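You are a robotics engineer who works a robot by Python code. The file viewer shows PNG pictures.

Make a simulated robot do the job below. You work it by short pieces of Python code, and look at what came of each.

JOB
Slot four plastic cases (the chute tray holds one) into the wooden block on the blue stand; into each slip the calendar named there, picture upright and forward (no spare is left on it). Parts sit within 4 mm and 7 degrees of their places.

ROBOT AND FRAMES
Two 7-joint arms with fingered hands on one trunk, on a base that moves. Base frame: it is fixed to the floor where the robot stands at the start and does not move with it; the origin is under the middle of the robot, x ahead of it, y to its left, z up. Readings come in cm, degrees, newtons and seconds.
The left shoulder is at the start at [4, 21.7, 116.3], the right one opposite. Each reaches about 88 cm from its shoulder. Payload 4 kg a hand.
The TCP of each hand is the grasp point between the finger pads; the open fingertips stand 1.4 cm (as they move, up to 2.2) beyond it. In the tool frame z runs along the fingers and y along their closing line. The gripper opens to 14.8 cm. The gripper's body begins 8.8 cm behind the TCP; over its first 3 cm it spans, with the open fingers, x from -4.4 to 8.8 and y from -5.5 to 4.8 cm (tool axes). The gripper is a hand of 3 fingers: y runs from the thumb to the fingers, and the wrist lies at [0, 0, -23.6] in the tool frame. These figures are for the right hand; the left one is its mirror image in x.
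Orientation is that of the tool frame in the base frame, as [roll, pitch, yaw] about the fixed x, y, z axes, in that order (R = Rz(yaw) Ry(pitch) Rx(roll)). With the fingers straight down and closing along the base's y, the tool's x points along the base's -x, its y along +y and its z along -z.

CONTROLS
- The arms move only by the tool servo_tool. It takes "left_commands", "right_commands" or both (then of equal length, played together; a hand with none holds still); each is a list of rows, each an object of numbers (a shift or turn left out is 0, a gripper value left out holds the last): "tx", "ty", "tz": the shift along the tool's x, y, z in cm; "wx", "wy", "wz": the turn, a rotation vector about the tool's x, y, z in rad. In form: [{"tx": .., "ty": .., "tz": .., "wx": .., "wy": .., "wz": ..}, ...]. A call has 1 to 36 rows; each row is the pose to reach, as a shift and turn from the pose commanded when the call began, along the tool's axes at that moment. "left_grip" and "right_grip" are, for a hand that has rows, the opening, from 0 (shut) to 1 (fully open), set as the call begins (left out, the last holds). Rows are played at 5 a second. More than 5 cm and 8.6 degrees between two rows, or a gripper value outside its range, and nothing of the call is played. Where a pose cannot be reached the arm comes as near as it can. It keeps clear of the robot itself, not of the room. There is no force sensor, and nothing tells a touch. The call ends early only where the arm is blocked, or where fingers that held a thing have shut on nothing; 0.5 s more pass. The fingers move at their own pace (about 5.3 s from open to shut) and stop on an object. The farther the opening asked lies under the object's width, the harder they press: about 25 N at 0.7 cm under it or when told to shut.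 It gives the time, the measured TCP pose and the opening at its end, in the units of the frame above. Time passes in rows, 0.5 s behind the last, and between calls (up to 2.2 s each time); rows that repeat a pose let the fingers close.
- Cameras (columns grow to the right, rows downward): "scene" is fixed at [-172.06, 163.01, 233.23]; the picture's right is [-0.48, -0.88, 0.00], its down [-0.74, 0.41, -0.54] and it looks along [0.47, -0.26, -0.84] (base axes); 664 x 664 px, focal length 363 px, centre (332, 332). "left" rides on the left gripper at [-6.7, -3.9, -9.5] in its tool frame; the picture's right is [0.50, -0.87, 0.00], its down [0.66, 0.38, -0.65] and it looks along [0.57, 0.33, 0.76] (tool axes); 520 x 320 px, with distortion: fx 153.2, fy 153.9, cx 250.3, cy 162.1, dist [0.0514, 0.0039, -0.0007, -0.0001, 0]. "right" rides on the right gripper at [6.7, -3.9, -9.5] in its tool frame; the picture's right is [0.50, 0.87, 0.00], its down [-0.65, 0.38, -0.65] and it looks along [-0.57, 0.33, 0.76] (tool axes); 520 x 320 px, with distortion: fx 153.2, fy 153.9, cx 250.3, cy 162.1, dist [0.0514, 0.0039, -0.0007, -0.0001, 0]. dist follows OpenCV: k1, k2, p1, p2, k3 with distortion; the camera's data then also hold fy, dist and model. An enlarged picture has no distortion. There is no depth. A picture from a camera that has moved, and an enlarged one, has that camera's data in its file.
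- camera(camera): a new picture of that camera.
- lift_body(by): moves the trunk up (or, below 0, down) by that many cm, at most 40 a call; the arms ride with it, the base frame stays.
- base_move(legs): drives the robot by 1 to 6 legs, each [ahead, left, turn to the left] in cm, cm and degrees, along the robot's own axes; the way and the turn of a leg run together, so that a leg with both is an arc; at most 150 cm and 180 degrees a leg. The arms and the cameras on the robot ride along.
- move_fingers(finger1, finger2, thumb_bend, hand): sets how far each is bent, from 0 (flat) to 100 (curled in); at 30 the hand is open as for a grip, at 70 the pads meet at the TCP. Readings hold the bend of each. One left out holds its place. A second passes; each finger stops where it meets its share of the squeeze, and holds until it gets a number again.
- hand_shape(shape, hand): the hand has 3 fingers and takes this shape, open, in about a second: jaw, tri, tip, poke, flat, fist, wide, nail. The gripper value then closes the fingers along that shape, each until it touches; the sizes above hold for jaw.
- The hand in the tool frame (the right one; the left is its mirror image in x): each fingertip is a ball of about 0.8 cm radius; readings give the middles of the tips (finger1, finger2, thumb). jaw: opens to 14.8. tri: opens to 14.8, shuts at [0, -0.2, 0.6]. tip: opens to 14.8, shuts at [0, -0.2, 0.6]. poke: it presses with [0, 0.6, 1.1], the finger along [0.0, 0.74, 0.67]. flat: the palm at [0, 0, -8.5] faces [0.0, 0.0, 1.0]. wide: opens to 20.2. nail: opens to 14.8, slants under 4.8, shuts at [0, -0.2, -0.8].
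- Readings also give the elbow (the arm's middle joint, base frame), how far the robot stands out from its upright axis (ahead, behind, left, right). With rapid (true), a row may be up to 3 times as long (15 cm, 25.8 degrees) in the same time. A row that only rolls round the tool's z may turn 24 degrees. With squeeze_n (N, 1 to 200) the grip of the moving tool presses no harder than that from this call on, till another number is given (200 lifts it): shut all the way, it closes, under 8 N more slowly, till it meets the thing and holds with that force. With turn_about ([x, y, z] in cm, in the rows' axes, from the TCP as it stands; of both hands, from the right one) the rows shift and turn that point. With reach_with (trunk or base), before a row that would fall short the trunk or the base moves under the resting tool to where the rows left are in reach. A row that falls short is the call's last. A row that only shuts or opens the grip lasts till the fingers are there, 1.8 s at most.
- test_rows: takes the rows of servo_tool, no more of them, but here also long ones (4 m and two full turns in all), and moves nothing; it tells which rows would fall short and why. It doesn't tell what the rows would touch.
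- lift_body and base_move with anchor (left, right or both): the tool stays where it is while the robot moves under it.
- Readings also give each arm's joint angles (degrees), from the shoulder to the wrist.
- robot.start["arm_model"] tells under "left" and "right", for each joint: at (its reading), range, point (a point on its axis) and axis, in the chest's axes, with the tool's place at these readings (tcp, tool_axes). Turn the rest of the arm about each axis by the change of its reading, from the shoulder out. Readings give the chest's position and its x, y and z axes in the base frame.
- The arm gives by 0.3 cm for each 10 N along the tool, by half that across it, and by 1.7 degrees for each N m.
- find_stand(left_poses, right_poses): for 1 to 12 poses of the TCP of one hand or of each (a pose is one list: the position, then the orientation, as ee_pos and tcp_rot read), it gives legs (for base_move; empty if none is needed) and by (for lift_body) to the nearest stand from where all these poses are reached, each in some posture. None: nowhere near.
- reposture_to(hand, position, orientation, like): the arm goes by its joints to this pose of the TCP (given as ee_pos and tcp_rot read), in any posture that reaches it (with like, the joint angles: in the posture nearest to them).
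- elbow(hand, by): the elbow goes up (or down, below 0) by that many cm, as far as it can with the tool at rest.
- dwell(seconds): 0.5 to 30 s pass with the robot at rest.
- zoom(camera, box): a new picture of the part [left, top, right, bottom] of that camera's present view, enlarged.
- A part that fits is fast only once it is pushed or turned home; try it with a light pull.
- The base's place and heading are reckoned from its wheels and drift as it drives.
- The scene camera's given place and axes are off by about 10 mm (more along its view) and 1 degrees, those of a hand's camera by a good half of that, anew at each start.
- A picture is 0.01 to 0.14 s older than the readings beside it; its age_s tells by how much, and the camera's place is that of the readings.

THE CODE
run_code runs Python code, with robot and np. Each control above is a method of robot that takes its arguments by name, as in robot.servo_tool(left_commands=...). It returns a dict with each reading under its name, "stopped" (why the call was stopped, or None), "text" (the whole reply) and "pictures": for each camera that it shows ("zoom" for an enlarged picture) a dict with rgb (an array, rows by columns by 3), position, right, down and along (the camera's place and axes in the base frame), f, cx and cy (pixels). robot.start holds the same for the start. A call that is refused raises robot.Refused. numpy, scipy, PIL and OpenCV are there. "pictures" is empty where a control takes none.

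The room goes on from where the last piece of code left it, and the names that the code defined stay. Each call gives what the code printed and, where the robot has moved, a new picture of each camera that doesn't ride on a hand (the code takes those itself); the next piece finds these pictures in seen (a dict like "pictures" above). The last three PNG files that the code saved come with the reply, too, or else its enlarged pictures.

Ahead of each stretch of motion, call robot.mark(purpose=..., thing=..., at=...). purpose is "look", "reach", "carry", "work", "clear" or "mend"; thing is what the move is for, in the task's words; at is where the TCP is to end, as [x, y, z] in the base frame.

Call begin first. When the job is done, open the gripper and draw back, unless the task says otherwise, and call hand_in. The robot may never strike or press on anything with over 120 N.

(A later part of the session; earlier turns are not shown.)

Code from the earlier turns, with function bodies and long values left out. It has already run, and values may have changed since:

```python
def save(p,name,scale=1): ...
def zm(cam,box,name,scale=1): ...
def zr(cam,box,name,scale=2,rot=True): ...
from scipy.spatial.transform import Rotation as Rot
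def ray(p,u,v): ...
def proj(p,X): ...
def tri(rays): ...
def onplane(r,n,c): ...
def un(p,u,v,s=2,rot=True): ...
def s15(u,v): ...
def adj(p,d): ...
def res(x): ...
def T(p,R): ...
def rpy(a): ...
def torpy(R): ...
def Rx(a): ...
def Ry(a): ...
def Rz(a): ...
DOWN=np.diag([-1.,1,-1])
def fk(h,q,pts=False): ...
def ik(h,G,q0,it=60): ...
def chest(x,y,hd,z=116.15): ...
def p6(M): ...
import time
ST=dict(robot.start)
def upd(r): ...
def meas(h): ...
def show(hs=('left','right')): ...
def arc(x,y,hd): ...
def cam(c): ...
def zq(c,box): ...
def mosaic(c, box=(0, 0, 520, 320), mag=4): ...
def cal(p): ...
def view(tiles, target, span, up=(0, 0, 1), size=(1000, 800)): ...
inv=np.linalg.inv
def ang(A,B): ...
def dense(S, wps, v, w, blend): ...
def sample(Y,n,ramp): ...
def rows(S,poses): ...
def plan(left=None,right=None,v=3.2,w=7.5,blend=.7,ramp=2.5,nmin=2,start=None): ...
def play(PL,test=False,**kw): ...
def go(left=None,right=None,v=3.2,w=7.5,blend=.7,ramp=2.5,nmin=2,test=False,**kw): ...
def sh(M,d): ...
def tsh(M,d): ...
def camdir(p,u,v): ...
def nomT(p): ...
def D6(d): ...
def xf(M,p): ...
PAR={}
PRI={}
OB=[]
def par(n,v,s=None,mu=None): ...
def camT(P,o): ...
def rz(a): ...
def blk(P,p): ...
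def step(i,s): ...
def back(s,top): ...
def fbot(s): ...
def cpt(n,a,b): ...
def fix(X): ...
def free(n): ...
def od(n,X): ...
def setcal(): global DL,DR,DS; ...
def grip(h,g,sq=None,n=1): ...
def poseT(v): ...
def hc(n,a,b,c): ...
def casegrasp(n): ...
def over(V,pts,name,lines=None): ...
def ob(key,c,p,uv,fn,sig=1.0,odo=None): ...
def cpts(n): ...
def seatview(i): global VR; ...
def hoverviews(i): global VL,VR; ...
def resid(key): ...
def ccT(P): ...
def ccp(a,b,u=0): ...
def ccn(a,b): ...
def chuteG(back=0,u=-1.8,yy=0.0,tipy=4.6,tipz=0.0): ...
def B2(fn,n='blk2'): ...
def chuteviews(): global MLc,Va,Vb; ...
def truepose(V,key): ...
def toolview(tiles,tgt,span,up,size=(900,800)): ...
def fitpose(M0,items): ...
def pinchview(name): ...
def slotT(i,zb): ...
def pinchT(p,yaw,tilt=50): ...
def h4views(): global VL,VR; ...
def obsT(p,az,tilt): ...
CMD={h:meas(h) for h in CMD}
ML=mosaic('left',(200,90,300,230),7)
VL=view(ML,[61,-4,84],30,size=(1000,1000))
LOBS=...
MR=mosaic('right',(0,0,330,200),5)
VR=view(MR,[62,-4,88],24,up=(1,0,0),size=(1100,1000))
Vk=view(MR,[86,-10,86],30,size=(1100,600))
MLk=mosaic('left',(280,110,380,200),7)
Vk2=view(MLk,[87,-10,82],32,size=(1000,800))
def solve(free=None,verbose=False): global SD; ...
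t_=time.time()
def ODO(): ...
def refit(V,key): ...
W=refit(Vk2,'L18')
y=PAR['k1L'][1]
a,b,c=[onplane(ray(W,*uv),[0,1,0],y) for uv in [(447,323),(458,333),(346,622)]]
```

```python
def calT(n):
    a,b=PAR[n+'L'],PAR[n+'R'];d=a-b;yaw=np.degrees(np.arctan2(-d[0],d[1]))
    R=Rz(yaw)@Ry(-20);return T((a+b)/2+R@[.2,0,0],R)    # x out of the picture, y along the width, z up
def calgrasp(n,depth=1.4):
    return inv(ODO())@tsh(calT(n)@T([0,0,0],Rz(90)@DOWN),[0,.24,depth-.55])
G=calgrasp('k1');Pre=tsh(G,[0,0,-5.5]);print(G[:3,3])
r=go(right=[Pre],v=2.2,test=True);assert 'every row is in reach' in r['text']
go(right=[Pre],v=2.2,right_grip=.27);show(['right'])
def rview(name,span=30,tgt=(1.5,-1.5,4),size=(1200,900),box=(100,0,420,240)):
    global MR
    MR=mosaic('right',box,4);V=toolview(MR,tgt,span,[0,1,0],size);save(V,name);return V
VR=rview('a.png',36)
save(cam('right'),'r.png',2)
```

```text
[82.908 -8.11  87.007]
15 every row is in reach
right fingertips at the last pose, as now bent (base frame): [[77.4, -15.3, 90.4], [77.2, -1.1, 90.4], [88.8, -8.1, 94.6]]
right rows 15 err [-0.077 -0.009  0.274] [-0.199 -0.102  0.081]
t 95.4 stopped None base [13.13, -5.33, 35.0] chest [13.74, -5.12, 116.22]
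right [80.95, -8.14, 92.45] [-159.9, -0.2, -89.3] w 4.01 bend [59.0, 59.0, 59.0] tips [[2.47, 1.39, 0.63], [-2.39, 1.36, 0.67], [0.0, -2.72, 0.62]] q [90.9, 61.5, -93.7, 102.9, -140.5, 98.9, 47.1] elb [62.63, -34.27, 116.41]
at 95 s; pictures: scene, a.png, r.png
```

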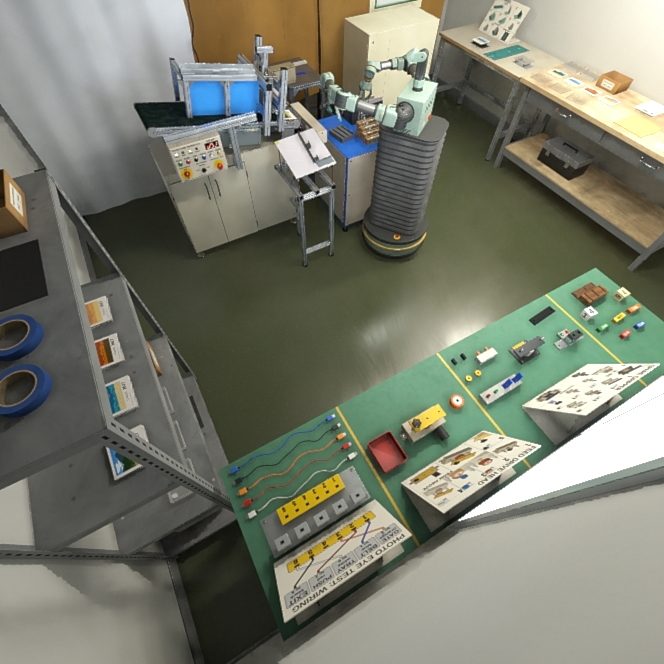

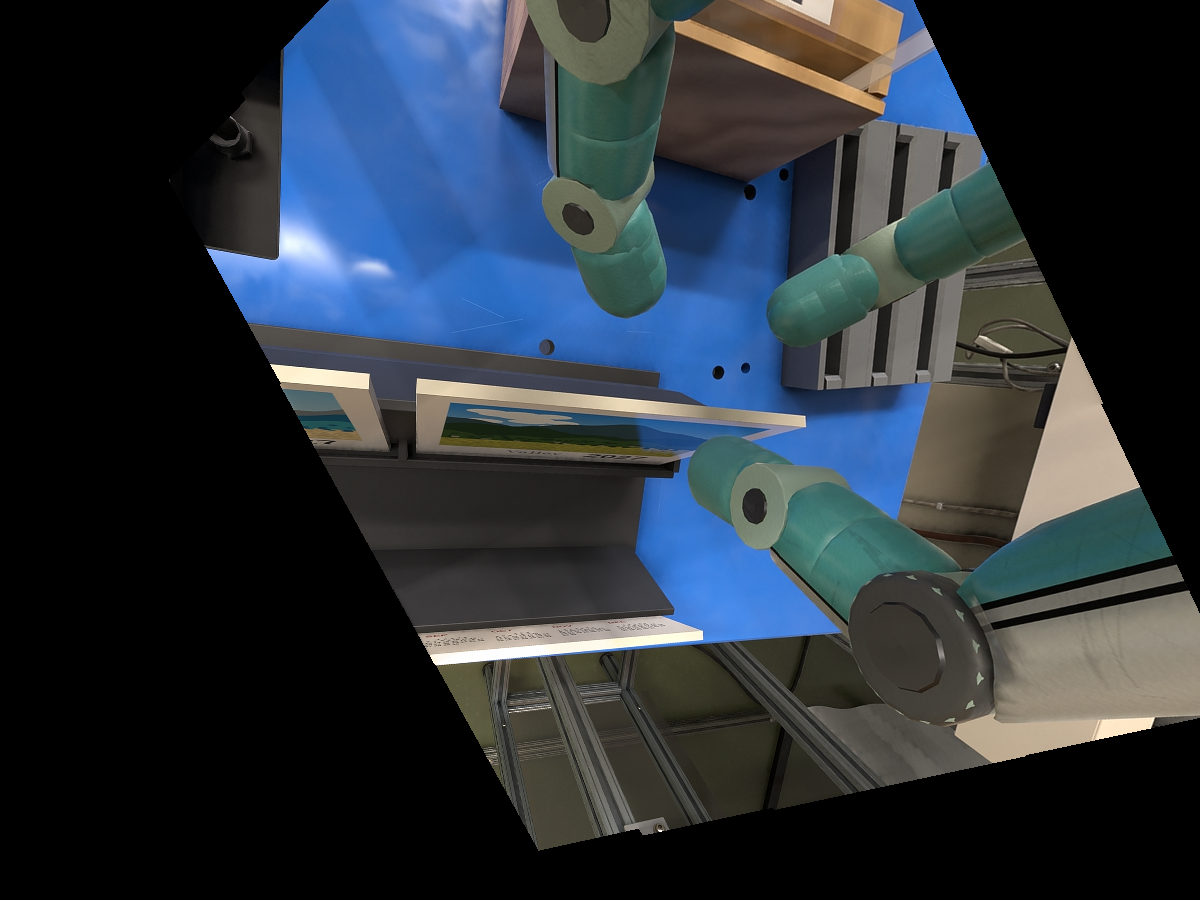

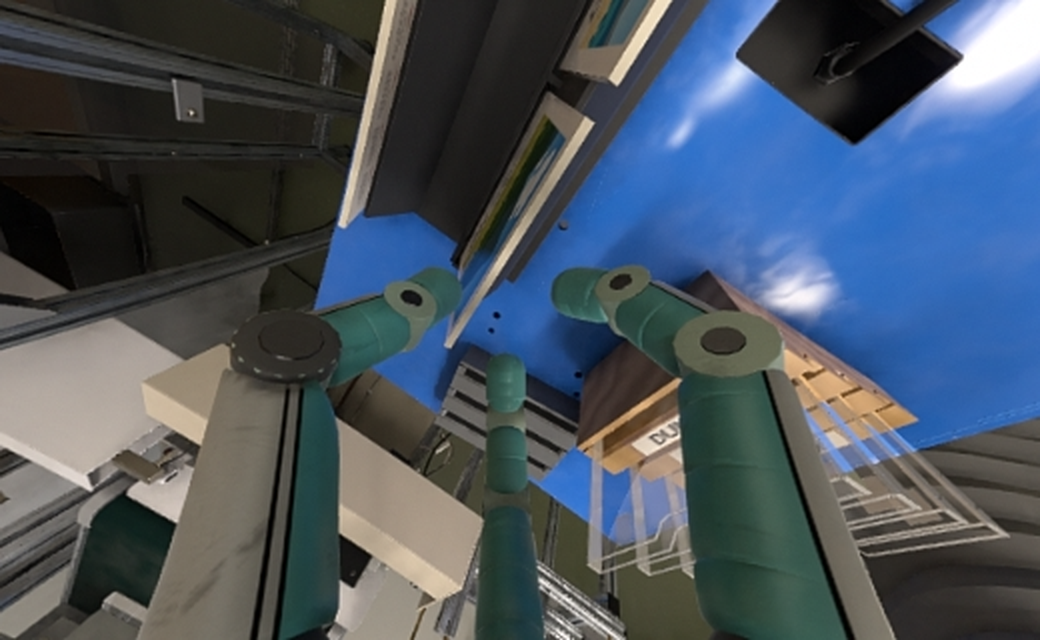

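```python
for uv,fn in [((417,378),free('k1R')),((805,416),free('k1L')),((370,374),free('k2L')),((703,630),free('k3L')),((884,114),B2(back(1,1))),((498,107),B2(back(-1,0)))]: ob('R19','right',VR,uv,fn,1.2,'odo2')
tips=xf(meas('right'),ST['right_fingertips']);print(proj(VR,tips))
solve();resid('R19');print(PAR['right'],PAR['odo2'],PAR['n_R19'])
def truepose(V,key):
    N=nomT(V)@D6(PAR[V['cam']]); return ODO()@N@D6(PAR['n_'+key])@inv(N)@V['src']['tcp']
Mt=truepose(VR,'R19');D=inv(Mt)@calT('k1');print('calendar in tool',D[:3,3],torpy(D))
KR=inv(Mt)@CMD['right']      # true pose to commanded pose
def calgrasp(n,depth=1.4): return tsh(calT(n)@T([0,0,0],Rz(90)@DOWN),[0,.24,depth-.55])
G=calgrasp('k1')@KR;print(G[:3,3],(inv(CMD['right'])@G)[:3,3])
go(right=[(G,1.5)],ramp=2);show(['right'])
grip('right',0.0,12)
VR=rview('a.png',24,(2,-.5,1),(1100,700))
```

```text
[[625.693 289.619]
 [792.504 322.634]
 [723.647 471.733]]
R19 [0.3, 0.5, 0.3, 0.5, 0.8, 0.2]
[-0.152 -0.494  0.232  0.545  0.018  0.14 ] [ 0.089 -0.234 -0.19 ] [-0.033  0.007 -0.008  0.048 -0.066  0.001]
calendar in tool [ 0.028 -0.151  4.948] [-179.798   -0.167  -89.97 ]
[82.938 -8.159 86.704] [0.049 0.075 5.795]
right rows 6 err [-0.148  0.079  0.046] [-0.204  0.231  0.041]
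t 97.1 stopped None base [13.13, -5.33, 35.0] chest [13.75, -5.12, 116.22]
right [82.79, -8.08, 86.75] [-160.4, 0.0, -89.3] w 4.01 bend [59.0, 59.0, 59.0] tips [[2.47, 1.39, 0.63], [-2.39, 1.36, 0.67], [0.0, -2.72, 0.62]] q [83.2, 59.7, -92.9, 96.7, -140.7, 90.4, 48.7] elb [62.81, -33.27, 113.74]
grip err [-0.228 -0.031  0.166] [-0.205  0.331 -0.059]
t 99.3 stopped None base [13.13, -5.33, 35.0] chest [13.78, -5.12, 116.22]
right [82.71, -8.19, 86.87] [-160.5, 0.0, -89.4] w 0.53 bend [71.0, 71.0, 67.0] tips [[0.53, 0.28, 0.46], [-0.55, 0.28, 0.46], [0.02, -1.14, 0.57]] q [83.2, 59.8, -92.9, 96.6, -140.5, 90.4, 48.6] elb [62.81, -33.27, 113.74]
at 99 s; pictures: scene, a.png
```

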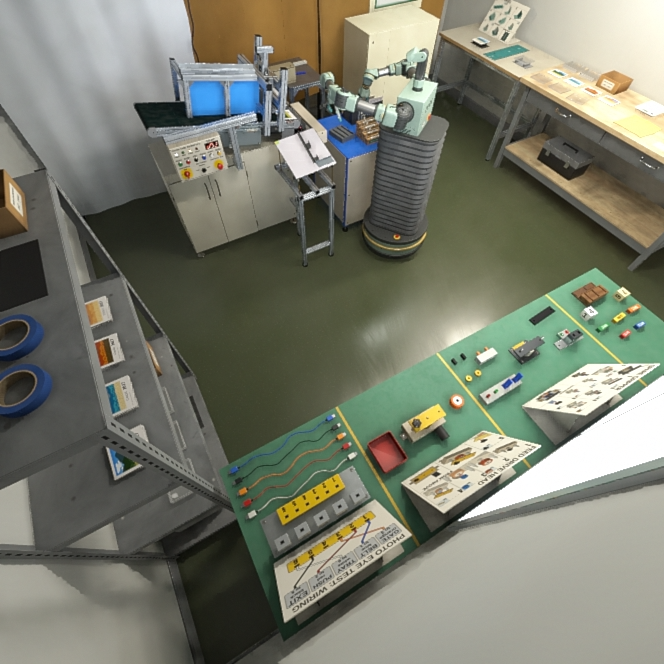

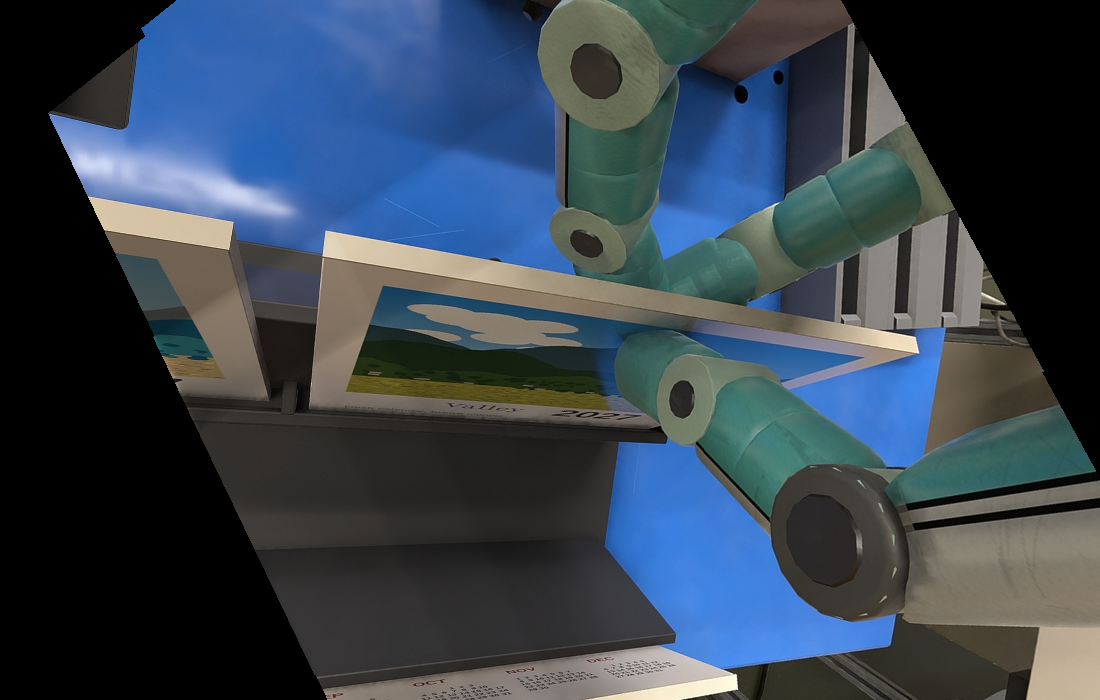

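```python
def caseT(i): return poseT(PAR['t%d'%i])
def carry(i,label,extra=None):
    S=CMD['right'];c=caseT(i)[:3,3];O=inv(ODO())
    H=O@T(c+[.42,0,11.1+1.1],Rz(270.5)@DOWN)
    p=S[:3,3]
    W=[(tsh(S,[0,-.25,-3]),1.5),T([p[0]-1.5,p[1],101.3],Ry(-6)@Rz(93)@DOWN),T([.55*p[0]+.45*c[0],.55*p[1]+.45*c[1],105.3+.4*i],Rz(165)@DOWN),O@T([c[0]+1.5,c[1]+.08*(p[1]-c[1]),102.8+1.1*i],Rz(250)@DOWN),H]
    PL=plan(right=W,v=3.6,w=8.1,ramp=2)
    r=play(PL,test=True);assert 'every row is in reach' in r['text']
    robot.mark(purpose='carry',thing='%s calendar into its case'%label,at=xf(O,c+[.4,0,1.0]).tolist())
    play(PL);show(['right'])
def kviews(i):
    global VR,VL,ML
    VR=rview('a.png',22,(2,-.5,1.3),(1200,700))
    ML=mosaic('left',(205,95,295,235),7)
    VL=view(ML,caseT(i)[:3,3]+[0,0,3],25,size=(1000,1000));save(VL,'b.png')
carry(0,'Valley');kviews(0)
```

```text
30 right hand would fall short: row 30 (row 30: joint 4 at its end (1 is at the shoulder); short by 0.5 cm and 279.0 degrees; another posture of the arm reaches the last pose; with reach_with the robot looks for a place from which the rows are in reach)
right fingertips at the last pose, as now bent (base frame): [[55.2, -3.3, 97.1], [55.2, -4.4, 97.1], [53.7, -3.8, 97.1]]
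Traceback (most recent call last):
  File "code59", line 17, in <module>
    carry(0,'Valley');kviews(0)
    ~~~~~^^^^^^^^^^^^
  File "code59", line 9, in carry
    r=play(PL,test=True);assert 'every row is in reach' in r['text']
                                ^^^^^^^^^^^^^^^^^^^^^^^^^^^^^^^^^^^^
AssertionError
at 99 s; pictures: scene
```

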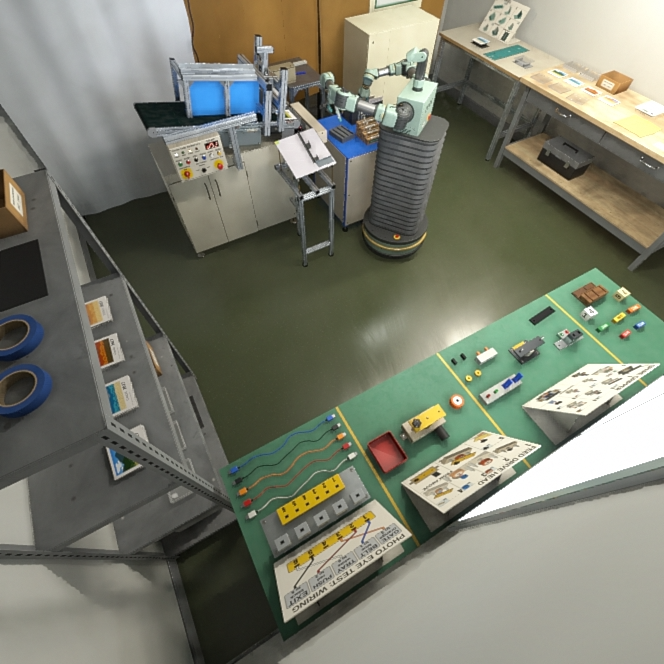

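```python
def rows(S,poses):
    out=[];pw=np.zeros(3)
    for G in poses:
        D=inv(S)@G;w=Rot.from_matrix(D[:3,:3]).as_rotvec();a=np.linalg.norm(w)
        if a>1:
            w2_=w*(a-2*np.pi)/a
            if np.linalg.norm(w2_-pw)<np.linalg.norm(w-pw): w=w2_
        pw=w
        out.append(dict(zip(['tx','ty','tz','wx','wy','wz'],[float(x) for x in np.r_[D[:3,3],w]])))
    return out
carry(0,'Valley');kviews(0)
```

```text
30 every row is in reach
right fingertips at the last pose, as now bent (base frame): [[55.2, -3.3, 97.1], [55.2, -4.4, 97.1], [53.7, -3.8, 97.1]]
right rows 30 err [-0.068 -0.079  0.102] [-0.1   -0.001  0.11 ]
t 105.8 stopped None base [13.13, -5.33, 35.0] chest [13.7, -5.1, 116.23]
right [54.95, -3.89, 97.58] [180.0, 0.1, 90.8] w 0.54 bend [71.0, 71.0, 67.0] tips [[0.53, 0.28, 0.46], [-0.55, 0.28, 0.46], [0.02, -1.14, 0.57]] q [109.2, 53.5, -102.5, 135.3, -111.5, 101.6, -97.6] elb [63.43, -29.96, 123.42]
at 106 s; pictures: scene, a.png, b.png
```

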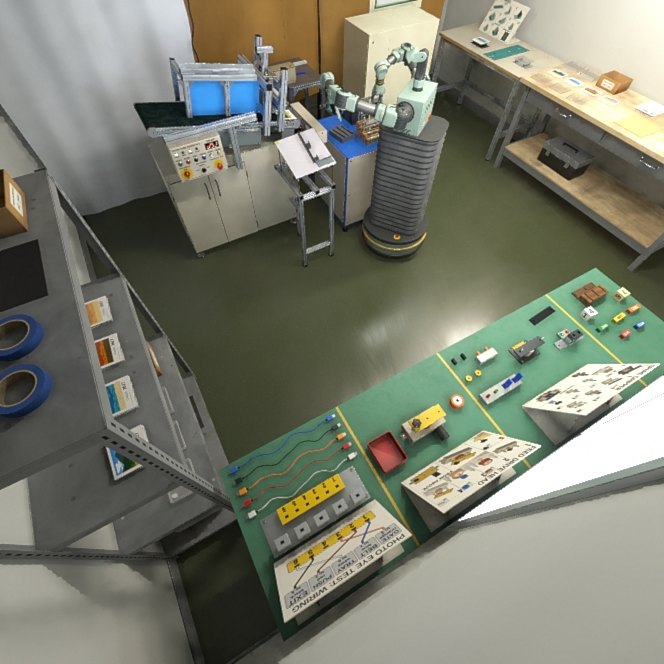

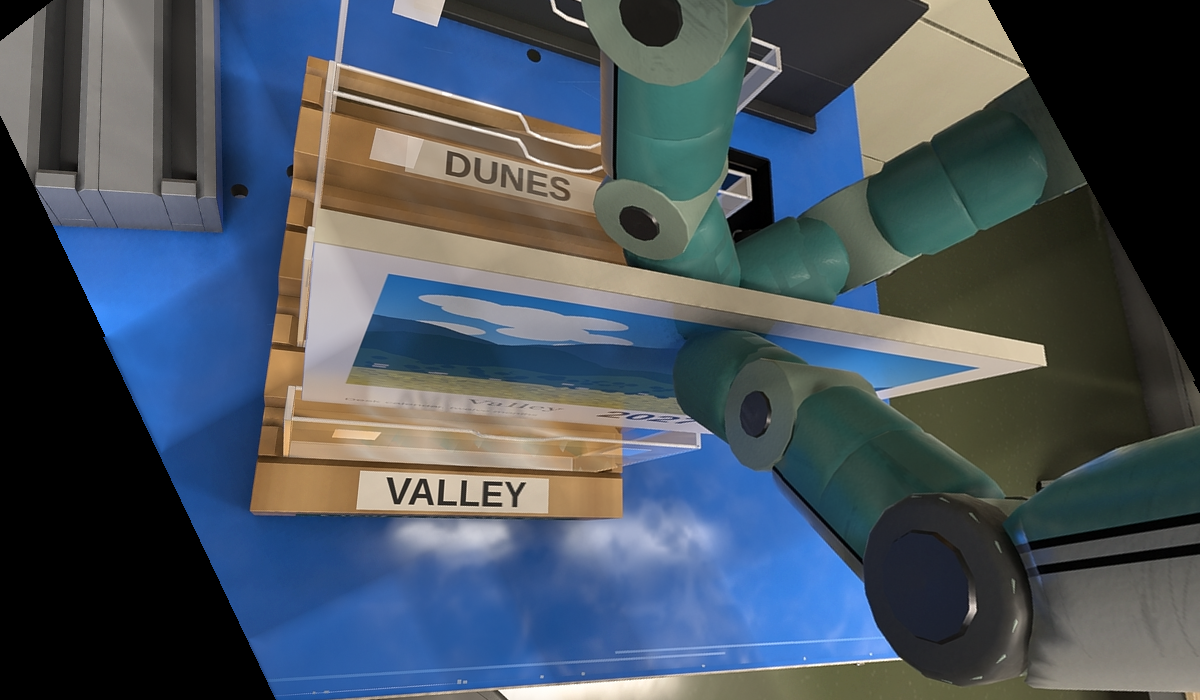

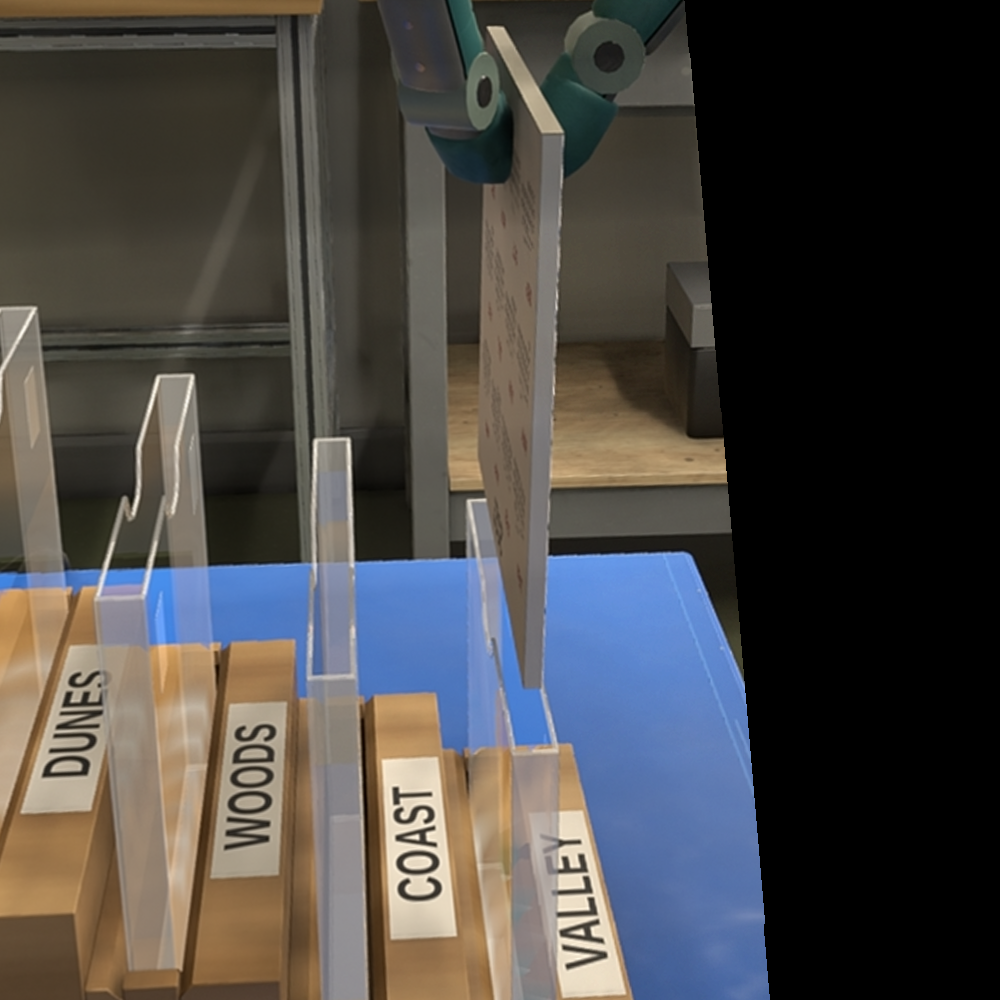

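```python
par('kd',[.4,13.6,11.9])
def kc(n,a,b,c): return lambda P: xf(poseT(P[n]),[a*P['kd'][0]/2,b*P['kd'][1]/2,-c*P['kd'][2]])
par('v0',[54.6,-4.2,98.4,0,0,.5])
for uv,fn in [((318,208),kc('v0',1,1,0)),((314,243),kc('v0',-1,1,0)),((1044,345),kc('v0',1,-1,0)),((1047,366),kc('v0',-1,-1,0)),((302,401),kc('v0',-1,1,1)),((289,386),hc('t0',1,1,0)),((283,421),hc('t0',-1,1,0)),((700,447),hc('t0',-1,-1,0)),((308,227),hc('t1',1,1,0)),((750,176),hc('t1',1,-1,0)),((752,200),hc('t1',-1,-1,0)),((329,61),hc('t2',1,1,0)),((780,47),hc('t2',1,-1,0)),((781,71),hc('t2',-1,-1,0)),((251,511),B2(step(0,1))),((622,516),B2(step(0,-1))),((308,57),B2(back(1,1)))]: ob('R20','right',VR,uv,fn,1.,'odo2')
for uv,fn in [((541,135),kc('v0',1,1,0)),((564,135),kc('v0',-1,1,0)),((487,27),kc('v0',1,-1,0)),((504,26),kc('v0',-1,-1,0)),((524,688),kc('v0',1,1,1)),((542,688),kc('v0',-1,1,1)),((478,461),kc('v0',1,-1,1)),((512,753),hc('t0',1,1,0)),((559,753),hc('t0',-1,1,0)),((467,499),hc('t0',1,-1,0)),((306,679),hc('t1',1,1,0)),((356,679),hc('t1',-1,1,0)),((313,438),hc('t1',1,-1,0)),((351,437),hc('t1',-1,-1,0)),((95,599),hc('t2',1,1,0)),((146,598),hc('t2',-1,1,0)),((156,375),hc('t2',1,-1,0)),((194,374),hc('t2',-1,-1,0)),((36,306),hc('t3',-1,-1,0)),((73,914),B2(step(3,1))),((294,640),B2(step(2,-1))),((435,693),B2(step(1,-1))),((571,744),B2(step(0,-1)))]: ob('L20','left',VL,uv,fn,1.,'odo2')
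solve();resid('R20');resid('L20')
for k in ['right','kd','v0','t0','n_R20','n_L20']: print(k,PAR[k],SD[k].round(2))
def caseT(i):
    # top from the pictures, lean from the top's place over its slot
    v=PAR['t%d'%i].copy();s=slotT(i,0)[:3,3];v[4]=np.degrees((v[0]-s[0])/10.5);v[3]=0;return poseT(v)
def rel(n,i): print('in case frame',xf(inv(caseT(i)),[kc(n,0,b,c)(PAR) for c in (0,1) for b in (1,-1)]))
rel('v0',0)
```

```text
R20 [1.1, 0.3, 1.1, 1.0, 0.2, 0.8, 1.3, 2.2, 2.0, 115.6, 119.0, 2.9, 107.0, 110.6, 0.3, 2.0, 2.7]
L20 [1.0, 0.8, 1.2, 2.1, 1.9, 1.1, 4.4, 1.5, 1.0, 0.9, 0.9, 1.0, 0.4, 1.7, 0.5, 0.4, 0.4, 0.2, 0.6, 0.6, 0.2, 0.2, 0.5]
right [-0.187 -0.454  0.25   0.595  0.016  0.137] [0.06 0.05 0.08 0.07 0.07 0.07]
kd [ 0.436 13.491 11.795] [0.01 0.09 0.03]
v0 [54.368 -4.13  98.474 -0.519 -1.474  0.091] [0.06 0.08 0.05 0.12 0.11 0.13]
t0 [54.679 -4.249 85.283 -0.005 -0.337  0.446] [0.05 0.05 0.03 0.09 0.97 0.11]
n_R20 [-0.06   0.039  0.013  0.155 -0.181  0.287] [0.08 0.07 0.07 0.1  0.11 0.1 ]
n_L20 [-0.077  0.019 -0.024  0.007  0.013  0.142] [0.06 0.06 0.06 0.08 0.08 0.09]
in case frame [[-0.208  6.866 13.13 ]
 [-0.293 -6.624 13.253]
 [ 0.042  6.757  1.338]
 [-0.043 -6.733  1.46 ]]
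at 106 s; pictures: none, as the robot has not moved
```

```python
OB[:]=[o for o in OB if not(o['key']=='R20' and tuple(o['uv']) in [(750,176),(752,200),(780,47),(781,71)]) and not (o['key']=='L20' and tuple(o['uv'])==(478,461))]
for uv,fn in [((750,176),hc('t2',1,-1,0)),((752,200),hc('t2',-1,-1,0)),((780,47),hc('t3',1,-1,0)),((781,71),hc('t3',-1,-1,0))]: ob('R20','right',VR,uv,fn,1.,'odo2')
PRI['kd']=(np.array([.41,13.6,11.9]),np.array([.05,.04,.1]))
solve();resid('R20');resid('L20')
for k in ['right','kd','v0','t0','n_R20','n_L20']: print(k,PAR[k],SD[k].round(2))
rel('v0',0)
print(proj(refit(VL,'L20'),kc('v0',1,-1,1)(PAR)))
def kpts(n): return [kc(n,a,b,c)(PAR) for a in (1,-1) for b in (1,-1) for c in (0,1)]
Mz=mosaic('right',(240,10,320,90),7);Vz=view(Mz,kc('v0',0,1,1)(PAR),6,up=(1,0,0),size=(700,600))
over(refit(Vz,'R20'),kpts('v0')+cpts('t0')[::2],'a.png')
```

```text
R20 [1.2, 0.8, 0.5, 0.2, 0.6, 0.3, 1.0, 1.5, 0.9, 1.0, 1.0, 1.3, 0.7, 1.2, 0.2, 0.5, 0.4]
L20 [0.4, 0.3, 0.9, 0.3, 1.4, 0.8, 1.7, 0.8, 0.9, 1.0, 0.9, 0.5, 1.1, 0.5, 0.4, 0.7, 0.4, 0.9, 0.6, 0.3, 0.2, 0.6]
right [-0.206 -0.464  0.231  0.572  0.043  0.134] [0.06 0.05 0.07 0.07 0.07 0.07]
kd [ 0.433 13.614 11.77 ] [0.01 0.03 0.03]
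v0 [54.392 -4.155 98.498 -0.673 -1.391  0.186] [0.05 0.06 0.04 0.1  0.12 0.12]
t0 [54.675 -4.253 85.287  0.01  -0.222  0.449] [0.05 0.05 0.03 0.09 0.97 0.11]
n_R20 [-0.056  0.068 -0.068 -0.004 -0.042  0.146] [0.08 0.07 0.06 0.1  0.1  0.09]
n_L20 [-0.053  0.024 -0.01   0.019 -0.011  0.087] [0.06 0.06 0.06 0.08 0.08 0.08]
in case frame [[-0.195  6.906 13.133]
 [-0.258 -6.706 13.293]
 [ 0.041  6.767  1.366]
 [-0.023 -6.846  1.526]]
[[478.137 453.244]]
at 106 s; pictures: a.png
```

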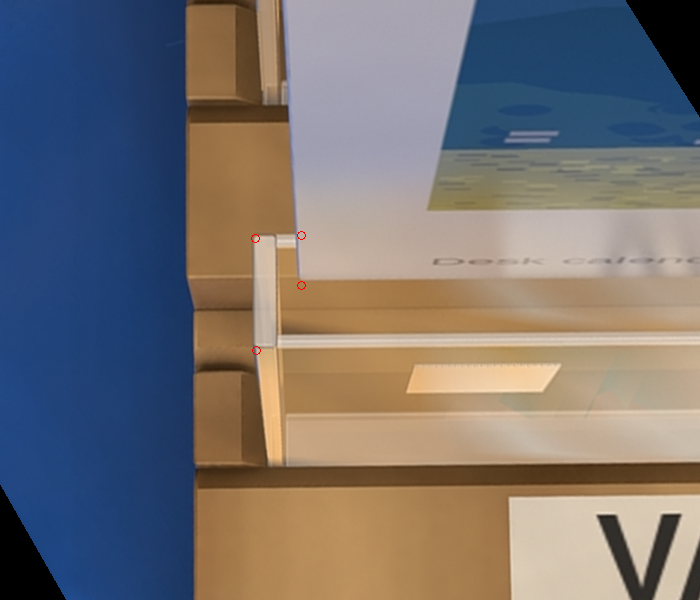

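```python
K=inv(poseT(PAR['v0']))@ODO()@CMD['right']
def inT(i,d): return inv(ODO())@tsh(caseT(i),[0,0,PAR['kd'][2]-d])@K
go(right=[(inT(0,-.7),.5),(inT(0,1.5),.7)],ramp=1.5);show(['right'])
kviews(0)
```

```text
right rows 7 err [-0.118 -0.076  0.048] [-0.279 -0.049 -0.149]
t 107.5 stopped None base [13.13, -5.33, 35.0] chest [13.71, -5.1, 116.23]
right [55.12, -3.97, 94.57] [-178.9, -0.4, 90.8] w 0.54 bend [71.0, 71.0, 67.0] tips [[0.53, 0.28, 0.46], [-0.55, 0.28, 0.46], [0.02, -1.14, 0.57]] q [105.1, 54.6, -104.0, 135.4, -114.5, 98.3, -96.8] elb [63.94, -30.8, 121.4]
at 107 s; pictures: scene, a.png, b.png
```

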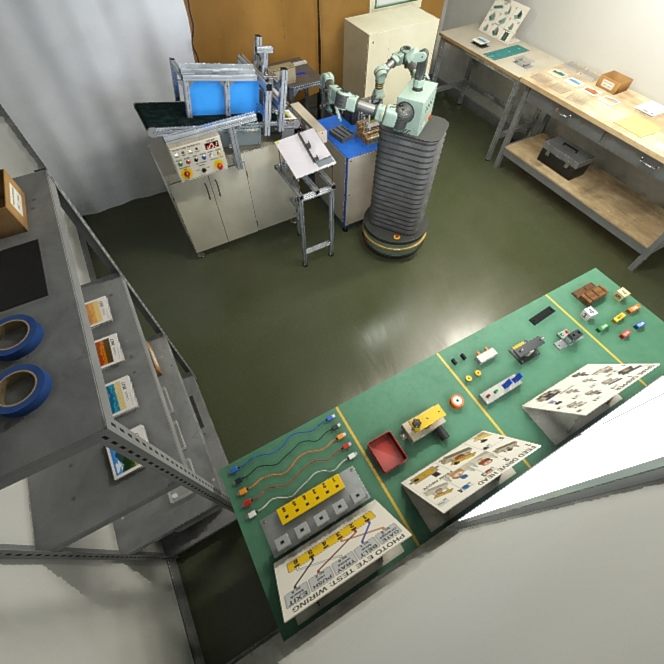

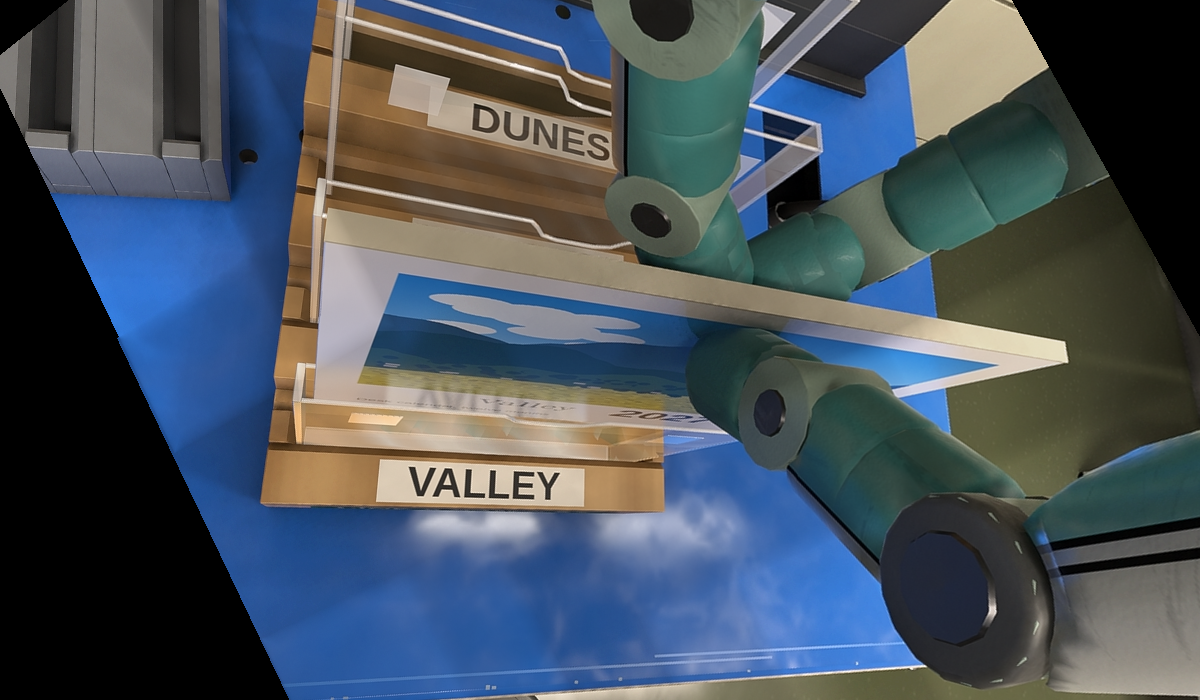

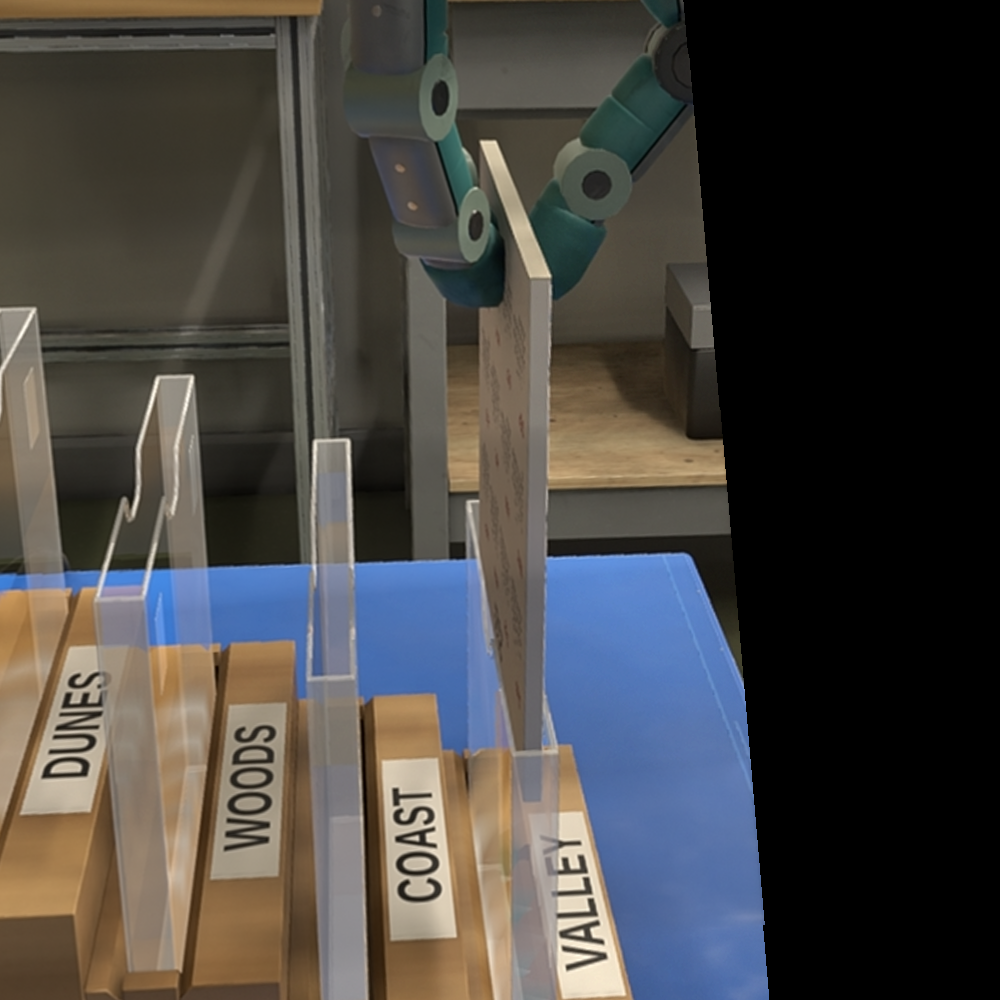

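```python
go(right=[(inT(0,9.7),1.5)],ramp=2);show(['right'])
robot.mark(purpose='clear',thing='Valley calendar',at=CMD['right'][:3,3].tolist())
grip('right',.24)
kviews(0)
```

```text
right rows 8 err [-0.252  0.003  0.118] [-0.179 -0.048 -0.149]
t 109.4 stopped None base [13.13, -5.33, 35.0] chest [13.63, -4.99, 116.45]
right [55.02, -3.89, 86.44] [-178.9, -0.5, 90.8] w 0.54 bend [71.0, 71.0, 67.0] tips [[0.53, 0.28, 0.46], [-0.55, 0.28, 0.46], [0.02, -1.14, 0.57]] q [94.4, 53.3, -109.8, 134.3, -125.8, 90.2, -91.2] elb [64.16, -29.74, 117.0]
grip err [-0.222  0.003  0.078] [-0.179 -0.048 -0.149]
t 110.9 stopped None base [13.13, -5.33, 35.0] chest [13.61, -5.0, 116.45]
right [55.05, -3.89, 86.4] [-178.9, -0.5, 90.8] w 3.48 bend [61.0, 61.0, 61.0] tips [[2.15, 1.28, 0.62], [-2.13, 1.3, 0.56], [0.0, -2.58, 0.57]] q [94.4, 53.3, -109.8, 134.2, -125.8, 90.2, -91.2] elb [64.16, -29.74, 117.0]
at 111 s; pictures: scene, a.png, b.png
```

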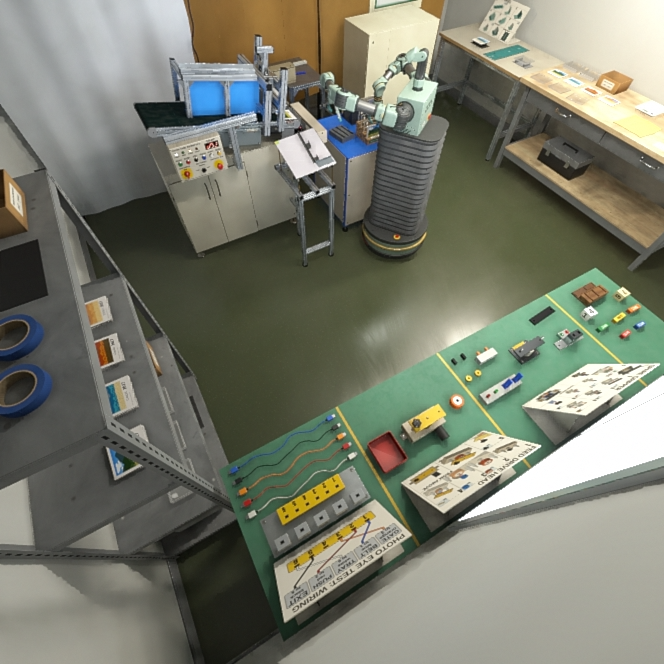

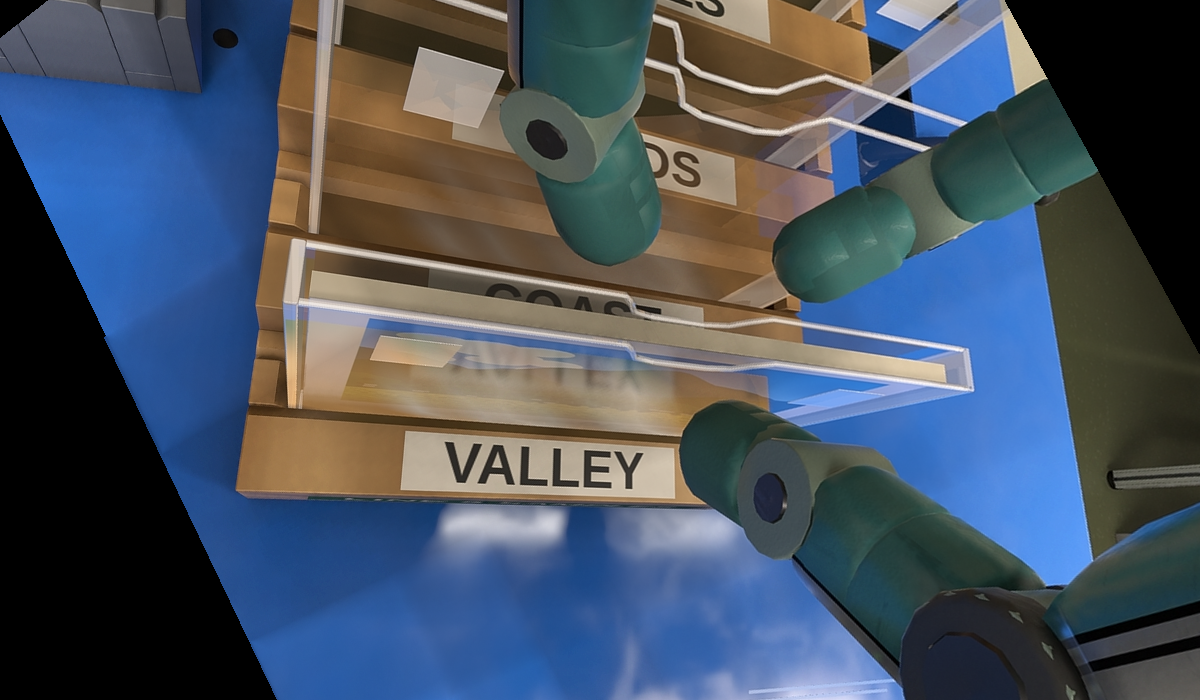

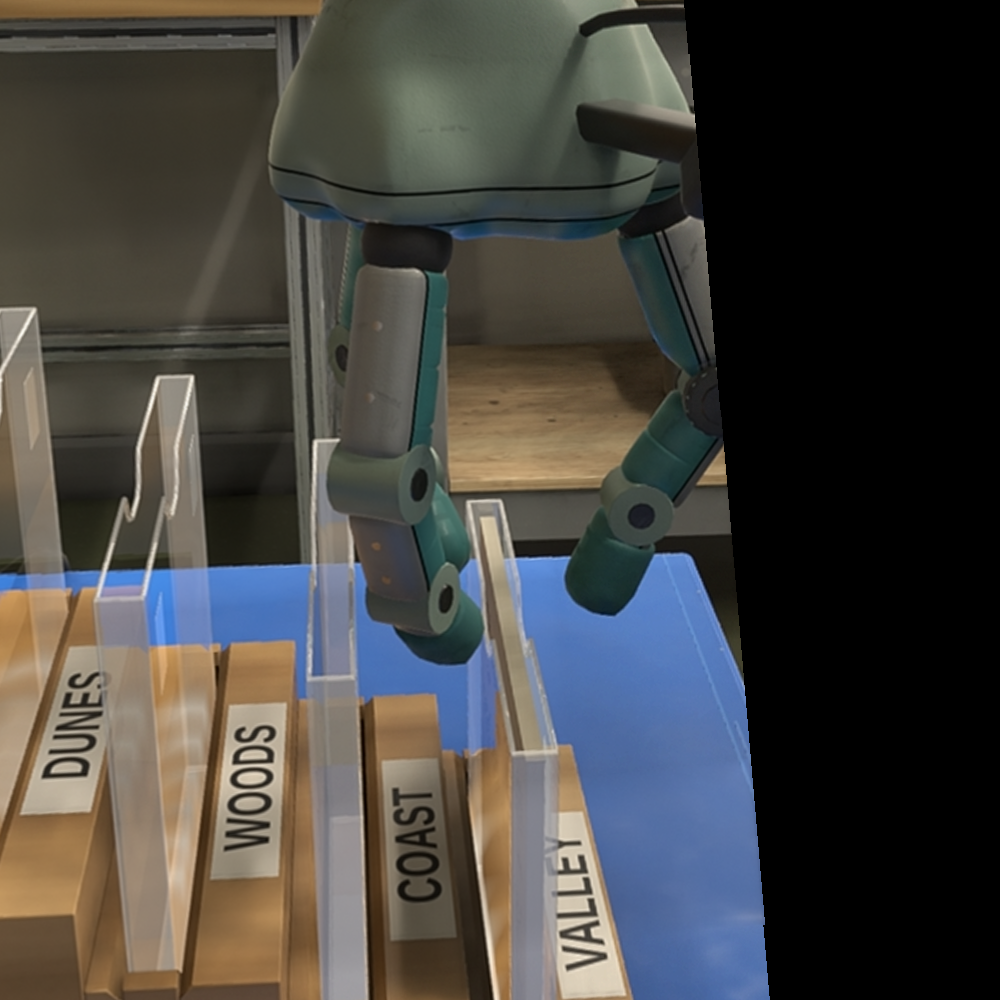

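```python
def calgrasp(n,depth=1.35): return tsh(calT(n)@T([0,0,0],Rz(90)@DOWN),[0,.36,depth-.55])
def fetch(n,label,stop=0.):
    S=CMD['right'];G=sh(inv(ODO())@calgrasp(n),[.15,0,-.13]);p=S[:3,3];g=tsh(G,[0,0,-6])[:3,3]
    W=[(T([p[0]-.2,p[1],p[2]+4.5],S[:3,:3]),2),T([p[0]+.5,p[1],97],Rz(255)@DOWN),T([(p[0]+g[0])/2,(p[1]+g[1])/2,98.5],Ry(-6)@Rz(175)@DOWN),T([g[0]-3,g[1]+.08*(p[1]-g[1]),max(g[2]+2.5,94.)],Ry(-17)@Rz(103)@DOWN),tsh(G,[0,0,-5])]
    if stop<5: W.append((tsh(G,[0,0,-stop]),1.5))
    PL=plan(right=W,v=3.6,w=8.1,ramp=2)
    r=play(PL,test=True);assert 'every row is in reach' in r['text']
    robot.mark(purpose='reach',thing=label,at=G[:3,3].tolist())
    play(PL,right_grip=.24);show(['right']);return G
def kcheck(n):
    global VR
    VR=rview('a.png',24,(2,-.5,1),(1100,700));O=inv(ODO())
    over(VR,xf(O@calT(n),[[a*.2,b*6.8,0] for a in (1,-1) for b in (1,-1)]),'a.png')
    D=inv(ODO()@meas('right'))@calT(n);print('calendar in tool',D[:3,3],torpy(D))
G=fetch('k2','Coast calendar in the black rack');kcheck('k2')
```

```text
30 every row is in reach
right fingertips at the last pose, as now bent (base frame): [[82.1, -25.2, 86.1], [82.1, -20.8, 86.0], [85.8, -22.9, 87.4]]
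right rows 30 err [-0.006 -0.039  0.109] [-0.003  0.2    0.101]
t 117.3 stopped None base [13.13, -5.33, 35.0] chest [13.6, -5.26, 116.28]
right [83.21, -22.94, 86.96] [-160.2, 0.0, -89.1] w 3.49 bend [61.0, 61.0, 61.0] tips [[2.15, 1.28, 0.62], [-2.13, 1.3, 0.56], [0.0, -2.58, 0.57]] q [87.6, 78.8, -99.9, 100.1, -133.1, 79.4, 38.3] elb [56.73, -44.0, 115.13]
calendar in tool [-0.041 -0.229 -0.869] [179.966   0.2   -89.905]
at 117 s; pictures: scene, a.png
```

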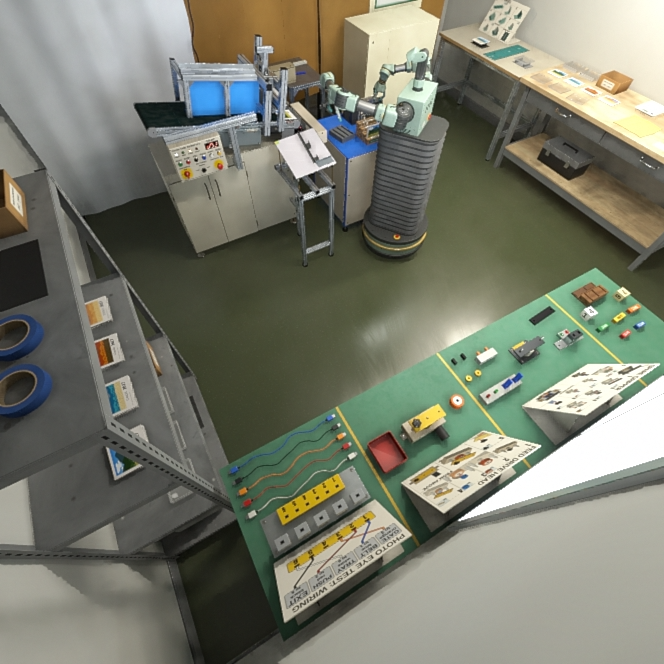

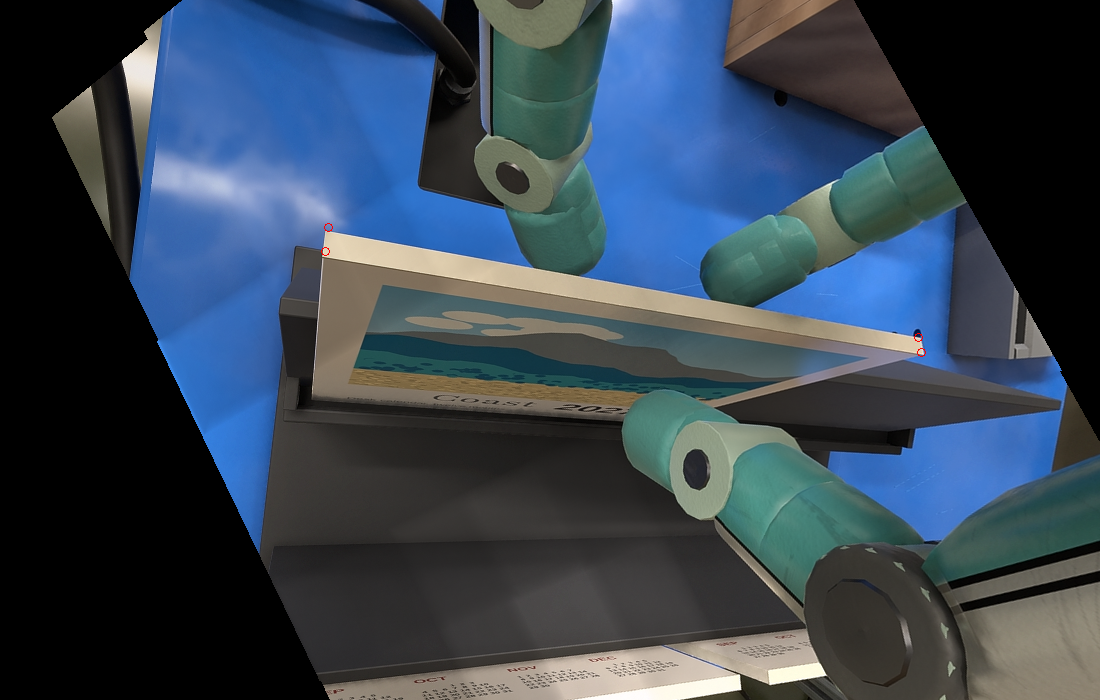

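```python
for uv,fn in [((324,232),free('k2R')),((922,336),free('k2L')),((740,675),free('k4L')),((769,670),free('k3R'))]: ob('R21','right',VR,uv,fn,1.5,'odo2')
grip('right',0.0,12)
assert .3<ST['right_grip_width']<.8
carry(1,'Coast');kviews(1)
def preds(V):
    O=inv(ODO());H,W=V['rgb'].shape[:2];out=[]
    for i in range(4):
        for a in (1,-1):
            for b in (1,-1):
                uv=proj(V,xf(O,hc('t%d'%i,a,b,0)(PAR)))[0]
                if 0<uv[0]<W and 0<uv[1]<H: out.append((i,a,b,int(round(uv[0])),int(round(uv[1]))))
    print(out)
preds(VR);preds(VL)
```

```text
grip err [ 0.004 -0.069  0.059] [-0.003  0.2    0.101]
t 119.5 stopped None base [13.13, -5.33, 35.0] chest [13.62, -5.27, 116.28]
right [83.22, -22.97, 86.91] [-160.2, 0.0, -89.1] w 0.5 bend [71.0, 71.0, 68.0] tips [[0.65, 0.44, 0.35], [-0.51, 0.34, 0.49], [0.06, -1.09, 0.51]] q [87.5, 78.9, -99.9, 100.1, -133.1, 79.3, 38.4] elb [56.73, -44.0, 115.13]
30 every row is in reach
right fingertips at the last pose, as now bent (base frame): [[59.6, -3.2, 99.2], [59.7, -4.3, 99.1], [58.1, -3.8, 99.0]]
right rows 30 err [-0.155  0.174  0.086] [-0.199 -0.102 -0.226]
t 126.0 stopped None base [13.13, -5.32, 35.0] chest [13.68, -4.99, 116.29]
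right [59.21, -3.57, 99.58] [179.9, 0.2, 90.5] w 0.52 bend [71.0, 71.0, 68.0] tips [[0.65, 0.44, 0.35], [-0.51, 0.34, 0.49], [0.06, -1.09, 0.51]] q [112.1, 54.6, -103.4, 126.6, -110.2, 104.7, -108.6] elb [62.75, -31.39, 124.34]
[(0, 1, 1, 282, 544), (0, 1, -1, 688, 545), (0, -1, 1, 277, 580), (0, -1, -1, 689, 573), (1, 1, 1, 301, 392), (1, 1, -1, 711, 427), (1, -1, 1, 296, 427), (1, -1, -1, 712, 454), (2, 1, 1, 321, 236), (2, 1, -1, 735, 307), (2, -1, 1, 317, 269), (2, -1, -1, 737, 333), (3, 1, 1, 345, 74), (3, 1, -1, 763, 184), (3, -1, 1, 341, 105), (3, -1, -1, 765, 210)]
[(0, 1, 1, 674, 830), (0, 1, -1, 637, 575), (0, -1, 1, 722, 830), (0, -1, -1, 673, 575), (1, 1, 1, 475, 745), (1, 1, -1, 490, 509), (1, -1, 1, 523, 745), (1, -1, -1, 526, 509), (2, 1, 1, 274, 656), (2, 1, -1, 342, 442), (2, -1, 1, 324, 657), (2, -1, -1, 378, 442), (3, 1, 1, 70, 564), (3, 1, -1, 196, 372), (3, -1, 1, 120, 565), (3, -1, -1, 232, 372)]
at 126 s; pictures: scene, a.png, b.png
```

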